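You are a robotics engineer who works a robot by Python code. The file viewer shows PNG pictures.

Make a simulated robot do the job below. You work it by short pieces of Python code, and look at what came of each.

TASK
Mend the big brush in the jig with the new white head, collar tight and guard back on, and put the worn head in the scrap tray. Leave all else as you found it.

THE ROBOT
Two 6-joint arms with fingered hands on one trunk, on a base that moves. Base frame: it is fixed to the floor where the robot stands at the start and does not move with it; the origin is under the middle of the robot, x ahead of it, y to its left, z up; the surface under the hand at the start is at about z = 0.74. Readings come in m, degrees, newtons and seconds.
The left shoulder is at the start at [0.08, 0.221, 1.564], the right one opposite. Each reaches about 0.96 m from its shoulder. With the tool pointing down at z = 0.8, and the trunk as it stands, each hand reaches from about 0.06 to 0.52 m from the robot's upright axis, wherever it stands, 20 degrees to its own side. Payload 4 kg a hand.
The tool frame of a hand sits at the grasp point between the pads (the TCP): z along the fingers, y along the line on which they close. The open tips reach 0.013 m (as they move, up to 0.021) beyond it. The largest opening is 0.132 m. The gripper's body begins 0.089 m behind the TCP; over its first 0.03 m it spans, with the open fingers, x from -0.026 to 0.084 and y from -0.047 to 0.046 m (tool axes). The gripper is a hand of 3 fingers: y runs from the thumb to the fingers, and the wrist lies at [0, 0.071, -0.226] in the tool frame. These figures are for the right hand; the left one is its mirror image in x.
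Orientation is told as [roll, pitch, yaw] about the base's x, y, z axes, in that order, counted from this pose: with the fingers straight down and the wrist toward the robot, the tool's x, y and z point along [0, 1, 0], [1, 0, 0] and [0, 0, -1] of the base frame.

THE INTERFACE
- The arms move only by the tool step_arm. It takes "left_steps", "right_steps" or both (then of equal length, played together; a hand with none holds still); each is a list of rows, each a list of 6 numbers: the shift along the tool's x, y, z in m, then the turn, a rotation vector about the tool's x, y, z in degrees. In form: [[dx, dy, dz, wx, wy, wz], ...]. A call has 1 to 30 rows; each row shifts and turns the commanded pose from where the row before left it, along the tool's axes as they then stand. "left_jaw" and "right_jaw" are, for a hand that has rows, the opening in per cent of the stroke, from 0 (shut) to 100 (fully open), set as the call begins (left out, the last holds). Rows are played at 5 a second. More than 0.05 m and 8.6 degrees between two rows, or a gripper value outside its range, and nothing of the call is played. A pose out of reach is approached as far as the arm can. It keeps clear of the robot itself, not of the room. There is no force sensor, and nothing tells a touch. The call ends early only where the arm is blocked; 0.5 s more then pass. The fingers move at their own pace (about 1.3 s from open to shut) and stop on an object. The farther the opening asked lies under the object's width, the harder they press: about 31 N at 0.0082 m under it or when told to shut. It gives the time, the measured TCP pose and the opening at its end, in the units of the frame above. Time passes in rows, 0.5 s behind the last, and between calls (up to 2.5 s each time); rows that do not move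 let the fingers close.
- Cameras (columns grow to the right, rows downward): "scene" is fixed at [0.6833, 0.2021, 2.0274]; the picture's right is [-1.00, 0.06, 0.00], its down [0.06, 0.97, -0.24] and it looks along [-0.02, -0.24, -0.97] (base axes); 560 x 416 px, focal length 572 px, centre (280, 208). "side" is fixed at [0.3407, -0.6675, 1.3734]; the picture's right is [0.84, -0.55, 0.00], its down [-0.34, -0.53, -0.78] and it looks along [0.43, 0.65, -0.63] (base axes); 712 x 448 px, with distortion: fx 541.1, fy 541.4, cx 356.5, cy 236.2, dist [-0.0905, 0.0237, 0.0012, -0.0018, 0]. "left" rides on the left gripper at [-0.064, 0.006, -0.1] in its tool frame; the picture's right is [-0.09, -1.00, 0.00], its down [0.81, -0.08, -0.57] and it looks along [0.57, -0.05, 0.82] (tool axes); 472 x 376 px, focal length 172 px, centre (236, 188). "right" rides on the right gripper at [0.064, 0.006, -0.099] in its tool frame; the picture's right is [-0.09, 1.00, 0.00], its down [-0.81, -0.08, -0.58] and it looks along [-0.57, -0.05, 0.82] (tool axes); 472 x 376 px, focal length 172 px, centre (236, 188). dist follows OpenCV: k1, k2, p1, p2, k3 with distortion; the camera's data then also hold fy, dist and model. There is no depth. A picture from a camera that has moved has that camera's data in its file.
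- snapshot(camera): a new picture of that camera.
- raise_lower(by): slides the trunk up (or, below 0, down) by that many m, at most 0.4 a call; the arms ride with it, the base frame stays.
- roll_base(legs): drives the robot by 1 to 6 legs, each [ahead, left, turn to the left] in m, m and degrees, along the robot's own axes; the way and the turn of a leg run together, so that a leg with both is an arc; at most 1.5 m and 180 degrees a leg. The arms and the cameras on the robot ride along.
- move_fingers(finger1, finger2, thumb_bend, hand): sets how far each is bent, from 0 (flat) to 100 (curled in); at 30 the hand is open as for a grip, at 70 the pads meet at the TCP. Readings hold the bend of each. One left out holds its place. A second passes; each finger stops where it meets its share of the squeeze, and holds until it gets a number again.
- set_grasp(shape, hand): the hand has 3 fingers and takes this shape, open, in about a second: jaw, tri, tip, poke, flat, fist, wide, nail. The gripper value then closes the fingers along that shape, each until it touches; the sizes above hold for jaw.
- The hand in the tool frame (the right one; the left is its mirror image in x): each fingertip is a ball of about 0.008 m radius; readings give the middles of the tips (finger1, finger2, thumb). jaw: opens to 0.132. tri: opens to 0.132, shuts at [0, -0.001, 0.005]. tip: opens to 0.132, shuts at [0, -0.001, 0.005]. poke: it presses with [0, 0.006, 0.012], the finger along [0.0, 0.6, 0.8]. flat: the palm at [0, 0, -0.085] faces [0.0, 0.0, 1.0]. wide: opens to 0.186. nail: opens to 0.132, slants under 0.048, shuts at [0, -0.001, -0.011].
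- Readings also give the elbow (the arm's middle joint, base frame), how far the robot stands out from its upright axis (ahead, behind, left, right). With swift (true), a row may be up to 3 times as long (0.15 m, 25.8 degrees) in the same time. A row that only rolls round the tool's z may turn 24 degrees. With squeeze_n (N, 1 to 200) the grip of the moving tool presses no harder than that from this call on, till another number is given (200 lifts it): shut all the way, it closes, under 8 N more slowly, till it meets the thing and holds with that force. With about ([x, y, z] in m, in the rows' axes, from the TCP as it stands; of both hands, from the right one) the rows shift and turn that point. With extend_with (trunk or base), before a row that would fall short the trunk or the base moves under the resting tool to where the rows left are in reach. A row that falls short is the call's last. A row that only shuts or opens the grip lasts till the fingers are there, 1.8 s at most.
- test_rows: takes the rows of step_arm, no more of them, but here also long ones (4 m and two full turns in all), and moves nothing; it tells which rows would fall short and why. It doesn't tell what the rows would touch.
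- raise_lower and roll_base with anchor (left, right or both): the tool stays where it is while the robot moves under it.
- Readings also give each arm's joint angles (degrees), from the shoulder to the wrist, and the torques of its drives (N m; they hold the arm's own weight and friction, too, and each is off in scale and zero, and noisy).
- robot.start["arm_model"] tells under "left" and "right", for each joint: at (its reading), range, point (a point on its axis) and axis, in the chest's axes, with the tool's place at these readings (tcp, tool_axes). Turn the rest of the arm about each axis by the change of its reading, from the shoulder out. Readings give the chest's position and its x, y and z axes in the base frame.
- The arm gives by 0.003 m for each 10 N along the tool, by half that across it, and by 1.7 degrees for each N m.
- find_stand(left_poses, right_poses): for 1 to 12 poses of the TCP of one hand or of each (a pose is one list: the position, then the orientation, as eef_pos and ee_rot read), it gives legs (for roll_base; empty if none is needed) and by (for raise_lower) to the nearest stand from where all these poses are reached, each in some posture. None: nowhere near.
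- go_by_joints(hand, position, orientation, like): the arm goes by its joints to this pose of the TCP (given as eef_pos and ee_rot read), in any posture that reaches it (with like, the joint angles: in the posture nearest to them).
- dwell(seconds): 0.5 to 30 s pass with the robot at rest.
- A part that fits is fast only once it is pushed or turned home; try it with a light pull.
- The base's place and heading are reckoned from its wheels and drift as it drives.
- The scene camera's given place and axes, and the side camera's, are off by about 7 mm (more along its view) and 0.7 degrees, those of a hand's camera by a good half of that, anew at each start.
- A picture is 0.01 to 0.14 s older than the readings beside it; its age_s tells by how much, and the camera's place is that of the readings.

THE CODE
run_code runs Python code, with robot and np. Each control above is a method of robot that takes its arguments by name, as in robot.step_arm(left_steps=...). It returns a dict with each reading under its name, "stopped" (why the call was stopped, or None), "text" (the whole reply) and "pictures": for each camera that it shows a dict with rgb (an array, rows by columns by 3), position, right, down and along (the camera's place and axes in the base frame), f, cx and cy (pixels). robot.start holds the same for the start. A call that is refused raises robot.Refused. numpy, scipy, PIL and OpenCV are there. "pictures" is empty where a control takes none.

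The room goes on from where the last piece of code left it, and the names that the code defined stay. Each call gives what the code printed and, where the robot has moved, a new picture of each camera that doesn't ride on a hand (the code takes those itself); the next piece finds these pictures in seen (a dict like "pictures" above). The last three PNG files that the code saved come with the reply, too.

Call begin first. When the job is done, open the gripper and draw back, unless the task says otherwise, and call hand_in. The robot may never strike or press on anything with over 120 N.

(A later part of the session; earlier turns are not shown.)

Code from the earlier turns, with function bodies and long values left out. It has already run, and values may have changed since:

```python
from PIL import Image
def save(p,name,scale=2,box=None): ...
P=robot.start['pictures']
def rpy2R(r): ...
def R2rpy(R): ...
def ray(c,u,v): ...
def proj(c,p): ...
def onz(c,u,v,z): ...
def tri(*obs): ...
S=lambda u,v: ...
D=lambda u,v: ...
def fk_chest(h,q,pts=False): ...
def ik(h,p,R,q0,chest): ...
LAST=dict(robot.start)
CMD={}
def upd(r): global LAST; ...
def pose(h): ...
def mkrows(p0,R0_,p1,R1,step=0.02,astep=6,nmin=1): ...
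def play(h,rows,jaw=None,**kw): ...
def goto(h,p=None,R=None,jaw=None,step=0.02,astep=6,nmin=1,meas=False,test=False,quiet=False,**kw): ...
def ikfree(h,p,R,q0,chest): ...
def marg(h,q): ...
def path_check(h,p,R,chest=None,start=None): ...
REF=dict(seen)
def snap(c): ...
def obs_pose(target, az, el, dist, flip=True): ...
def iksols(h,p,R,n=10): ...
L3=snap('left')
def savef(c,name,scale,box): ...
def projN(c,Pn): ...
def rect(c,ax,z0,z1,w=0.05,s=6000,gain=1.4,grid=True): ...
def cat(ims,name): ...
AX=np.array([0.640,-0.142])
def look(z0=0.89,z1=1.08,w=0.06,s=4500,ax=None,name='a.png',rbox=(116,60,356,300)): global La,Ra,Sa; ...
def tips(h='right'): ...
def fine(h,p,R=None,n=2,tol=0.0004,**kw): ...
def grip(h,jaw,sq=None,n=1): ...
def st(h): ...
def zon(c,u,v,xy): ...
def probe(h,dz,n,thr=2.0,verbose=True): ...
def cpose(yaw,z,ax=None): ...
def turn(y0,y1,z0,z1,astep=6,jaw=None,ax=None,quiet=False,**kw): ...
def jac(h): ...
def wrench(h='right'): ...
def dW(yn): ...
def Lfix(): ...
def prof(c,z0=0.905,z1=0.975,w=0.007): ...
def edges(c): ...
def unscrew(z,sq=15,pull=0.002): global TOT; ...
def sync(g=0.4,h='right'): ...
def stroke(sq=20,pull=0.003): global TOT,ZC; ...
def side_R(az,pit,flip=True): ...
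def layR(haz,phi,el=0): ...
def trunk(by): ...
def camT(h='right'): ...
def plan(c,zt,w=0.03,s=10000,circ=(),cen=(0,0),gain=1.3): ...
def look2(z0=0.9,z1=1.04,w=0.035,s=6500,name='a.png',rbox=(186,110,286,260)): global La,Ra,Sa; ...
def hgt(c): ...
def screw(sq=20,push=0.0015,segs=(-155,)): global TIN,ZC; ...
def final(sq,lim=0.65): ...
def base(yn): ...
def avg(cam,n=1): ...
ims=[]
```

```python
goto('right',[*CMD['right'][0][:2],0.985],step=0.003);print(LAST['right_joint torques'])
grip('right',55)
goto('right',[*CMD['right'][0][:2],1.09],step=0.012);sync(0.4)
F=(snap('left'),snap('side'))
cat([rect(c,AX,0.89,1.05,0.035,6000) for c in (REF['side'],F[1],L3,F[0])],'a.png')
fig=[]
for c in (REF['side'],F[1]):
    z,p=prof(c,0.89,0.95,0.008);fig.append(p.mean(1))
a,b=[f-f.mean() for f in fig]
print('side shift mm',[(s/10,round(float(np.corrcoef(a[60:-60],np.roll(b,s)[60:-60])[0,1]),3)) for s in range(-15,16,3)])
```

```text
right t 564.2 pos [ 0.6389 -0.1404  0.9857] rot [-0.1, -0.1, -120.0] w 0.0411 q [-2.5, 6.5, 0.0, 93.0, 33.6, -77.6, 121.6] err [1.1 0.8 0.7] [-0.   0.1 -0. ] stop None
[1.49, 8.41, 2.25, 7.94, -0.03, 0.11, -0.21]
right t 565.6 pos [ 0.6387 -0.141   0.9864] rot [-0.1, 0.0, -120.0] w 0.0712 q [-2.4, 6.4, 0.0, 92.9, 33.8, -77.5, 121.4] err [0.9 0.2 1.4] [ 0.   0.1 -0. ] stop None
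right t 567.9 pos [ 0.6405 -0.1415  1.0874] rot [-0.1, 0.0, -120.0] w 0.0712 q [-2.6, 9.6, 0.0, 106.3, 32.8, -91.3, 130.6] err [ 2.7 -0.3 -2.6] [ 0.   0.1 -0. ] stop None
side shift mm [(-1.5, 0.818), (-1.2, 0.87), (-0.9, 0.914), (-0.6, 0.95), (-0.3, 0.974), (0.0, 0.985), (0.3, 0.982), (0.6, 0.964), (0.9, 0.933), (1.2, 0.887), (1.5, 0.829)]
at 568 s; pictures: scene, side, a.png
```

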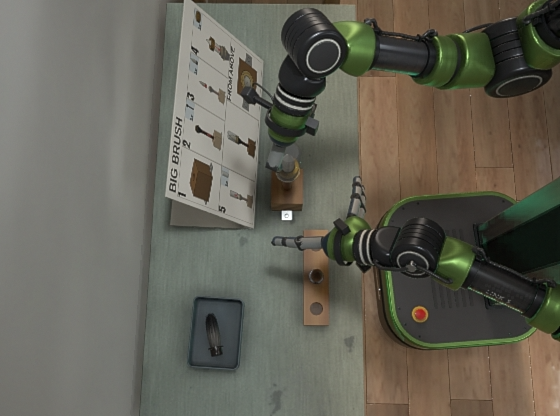

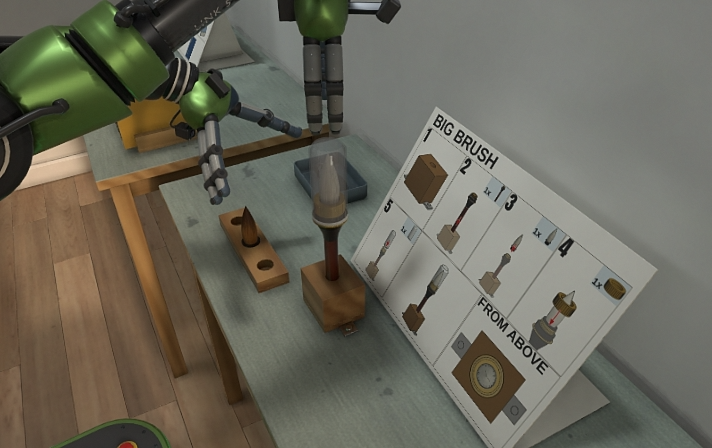

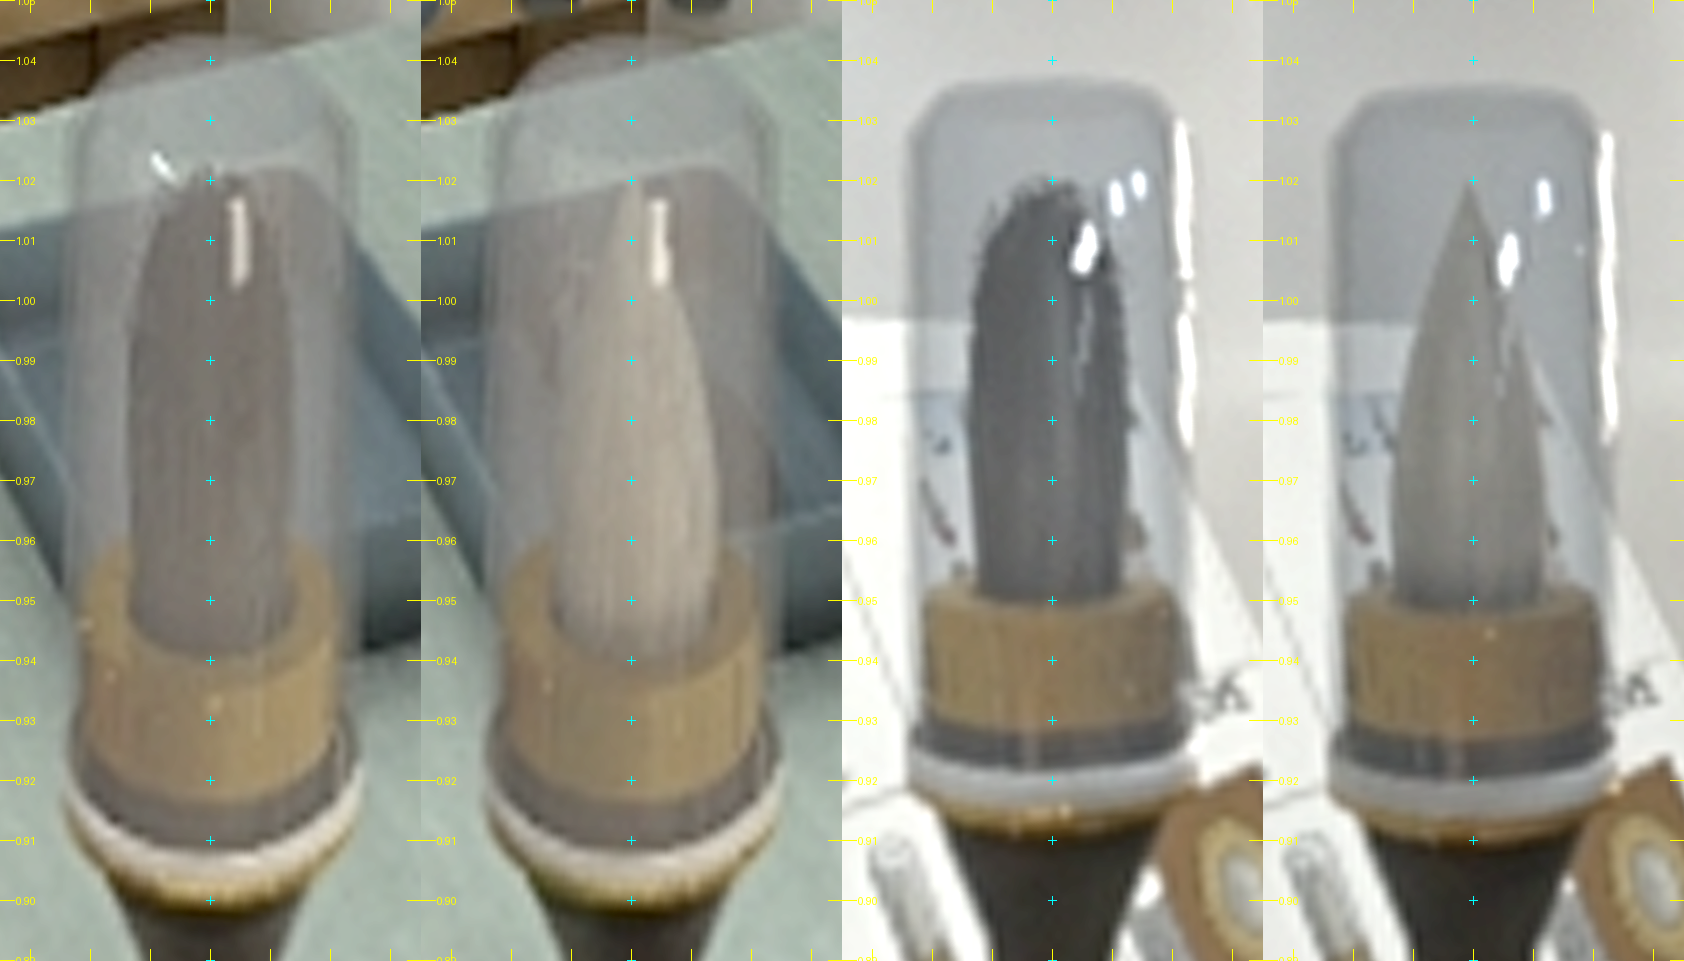

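```python
goto('right',[0.53,-0.30,1.08],[0,-10,-120],jaw=100)
goto('right',[0.46,-0.36,0.98],[0,-10,-120])
p,R=obs_pose([*AX,0.96],-58,12,0.40,True);path_check('left',p,R);goto('left',p,R)
goto('left',[0.47,0.17,0.98],side_R(-52,52),jaw=100)
upd(robot.dwell(seconds=2))
e1,e2=snap('scene'),snap('side')
cat([Image.fromarray(c['rgb']).crop((150,0,380,400)).resize((690,1200),Image.LANCZOS) for c in (P['scene'],e1)],'a.png')
save(e2,'b.png',4,(200,110,420,360))
```

```text
right t 570.4 pos [ 0.5274 -0.2984  1.0822] rot [0.0, -9.9, -120.2] w 0.1317 q [17.5, -1.3, 0.0, 119.9, 31.1, -108.4, 115.4] err [-2.6  1.6  2.2] [ 0.1 -0.1 -0.2] stop None
right t 572.2 pos [ 0.4605 -0.3572  0.9809] rot [0.0, -9.8, -120.2] w 0.1317 q [31.7, -10.6, 0.0, 111.7, 30.7, -100.3, 94.3] err [0.5 2.8 0.9] [ 0.2 -0.1 -0.2] stop None
left margins [51, 47, 44, 40, 37, 34, 32, 29, 27] [ -10.  -31.    0.  120.   -4.  -34. -119.]
left t 574.6 pos [0.5018 0.0941 1.0143] rot [43.2, -0.1, -148.1] w 0.1747 q [-10.0, -30.6, 0.0, 120.2, -3.8, -33.8, -119.6] err [ 3.1 -1.4  0.6] [-0.2 -0.  -0.1] stop None
left t 576.0 pos [0.4703 0.1668 0.9784] rot [38.1, -0.3, -142.1] w 0.1319 q [5.0, -35.1, 0.0, 118.5, 5.6, -30.8, -136.1] err [ 0.3 -3.2 -1.6] [-0.3  0.2 -0.1] stop None
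at 578 s; pictures: scene, side, a.png, b.png
```

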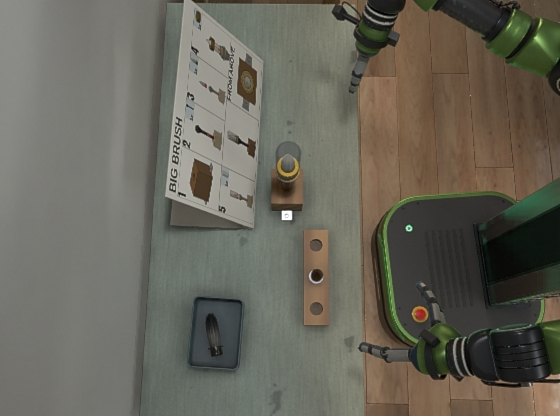

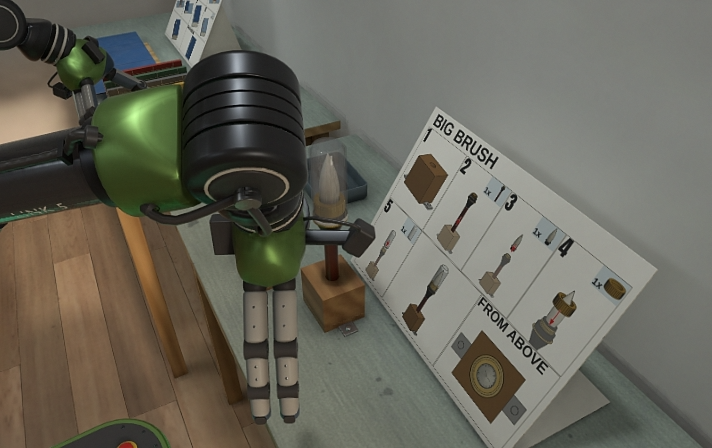

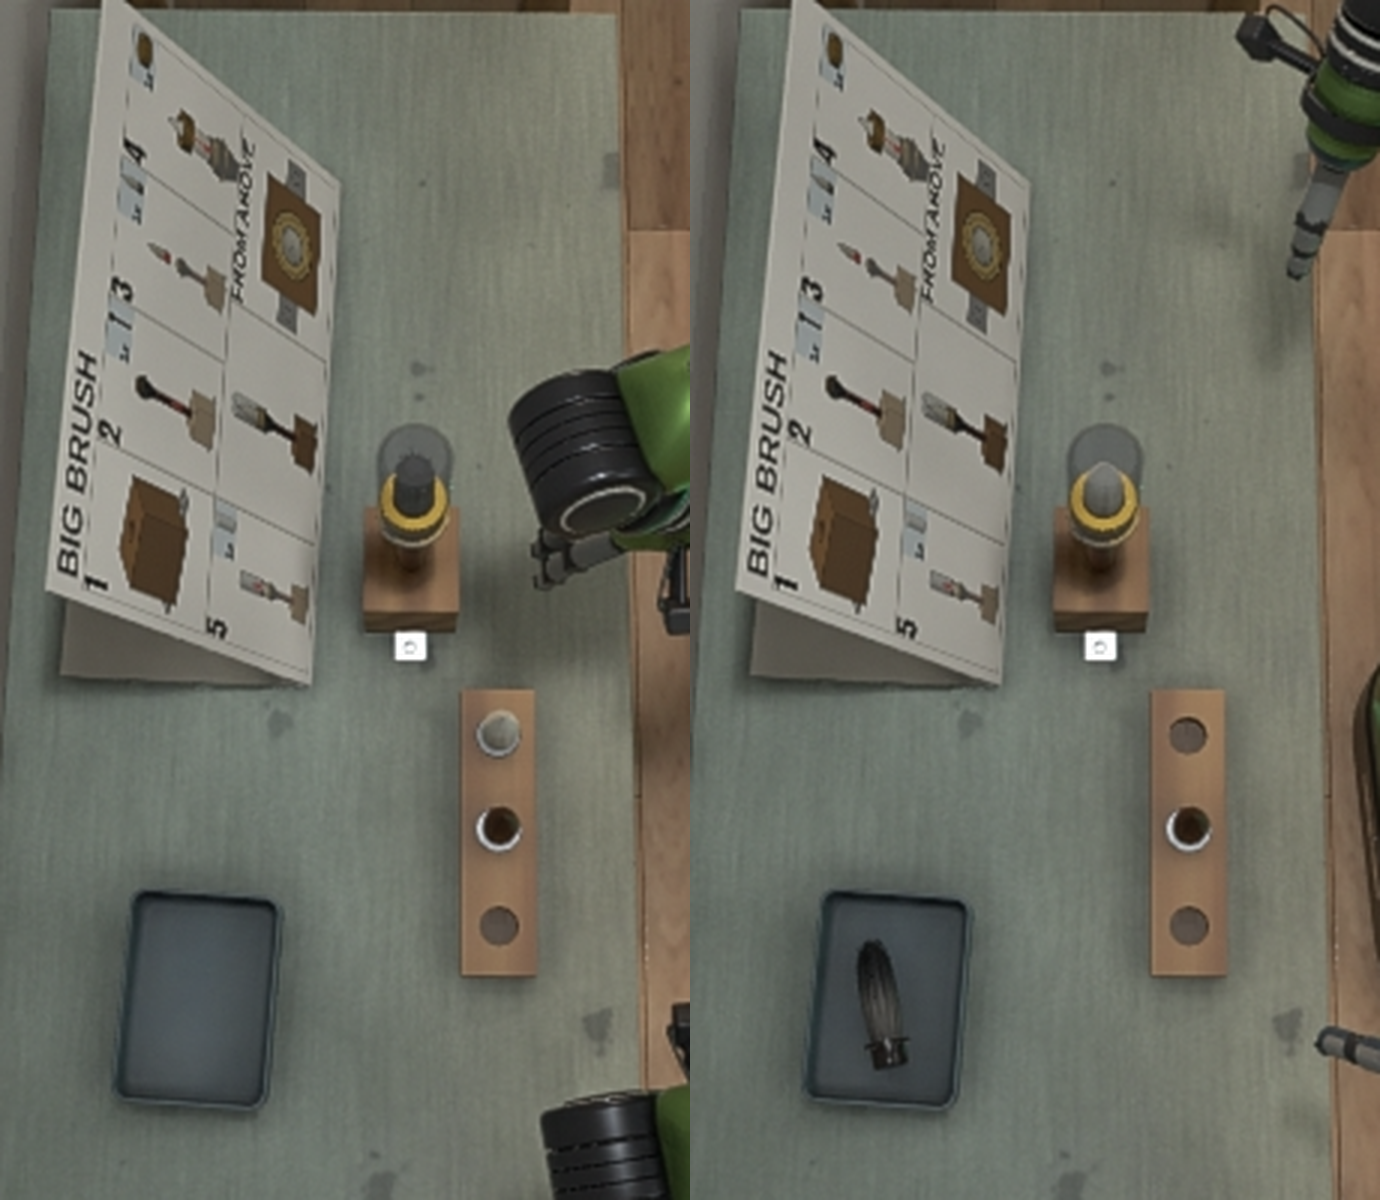

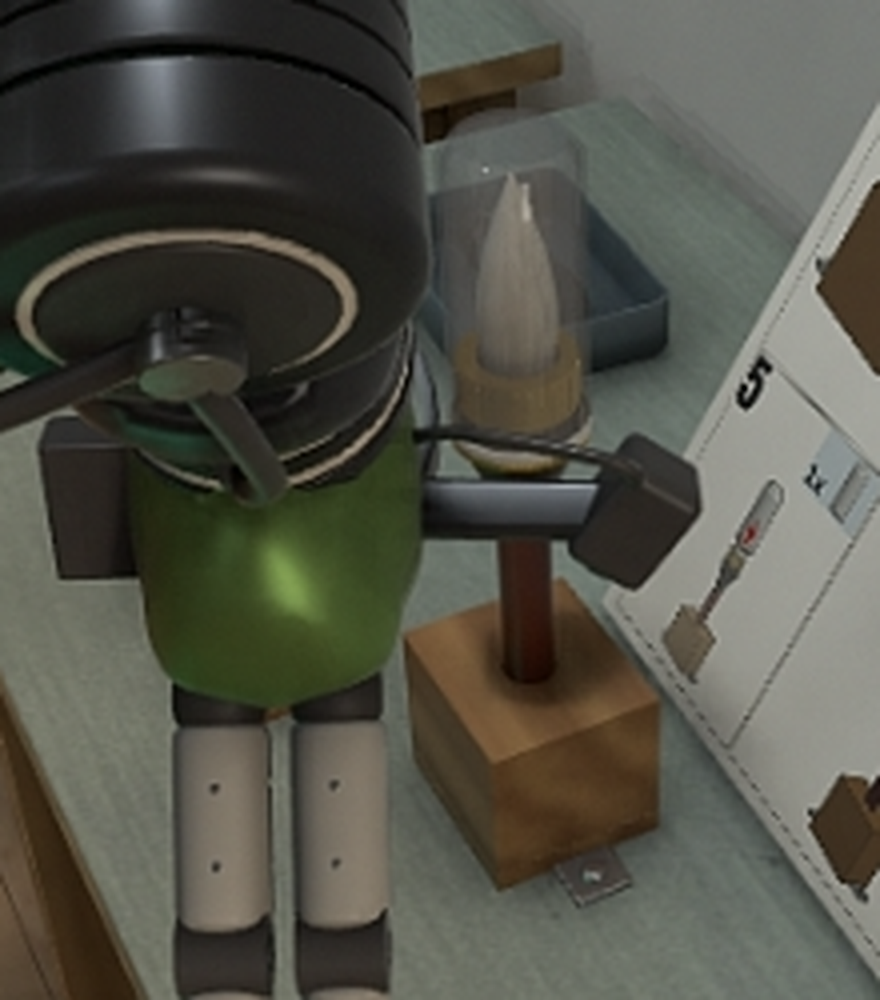

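Request:
hand_in()

```text
Handed in.
```

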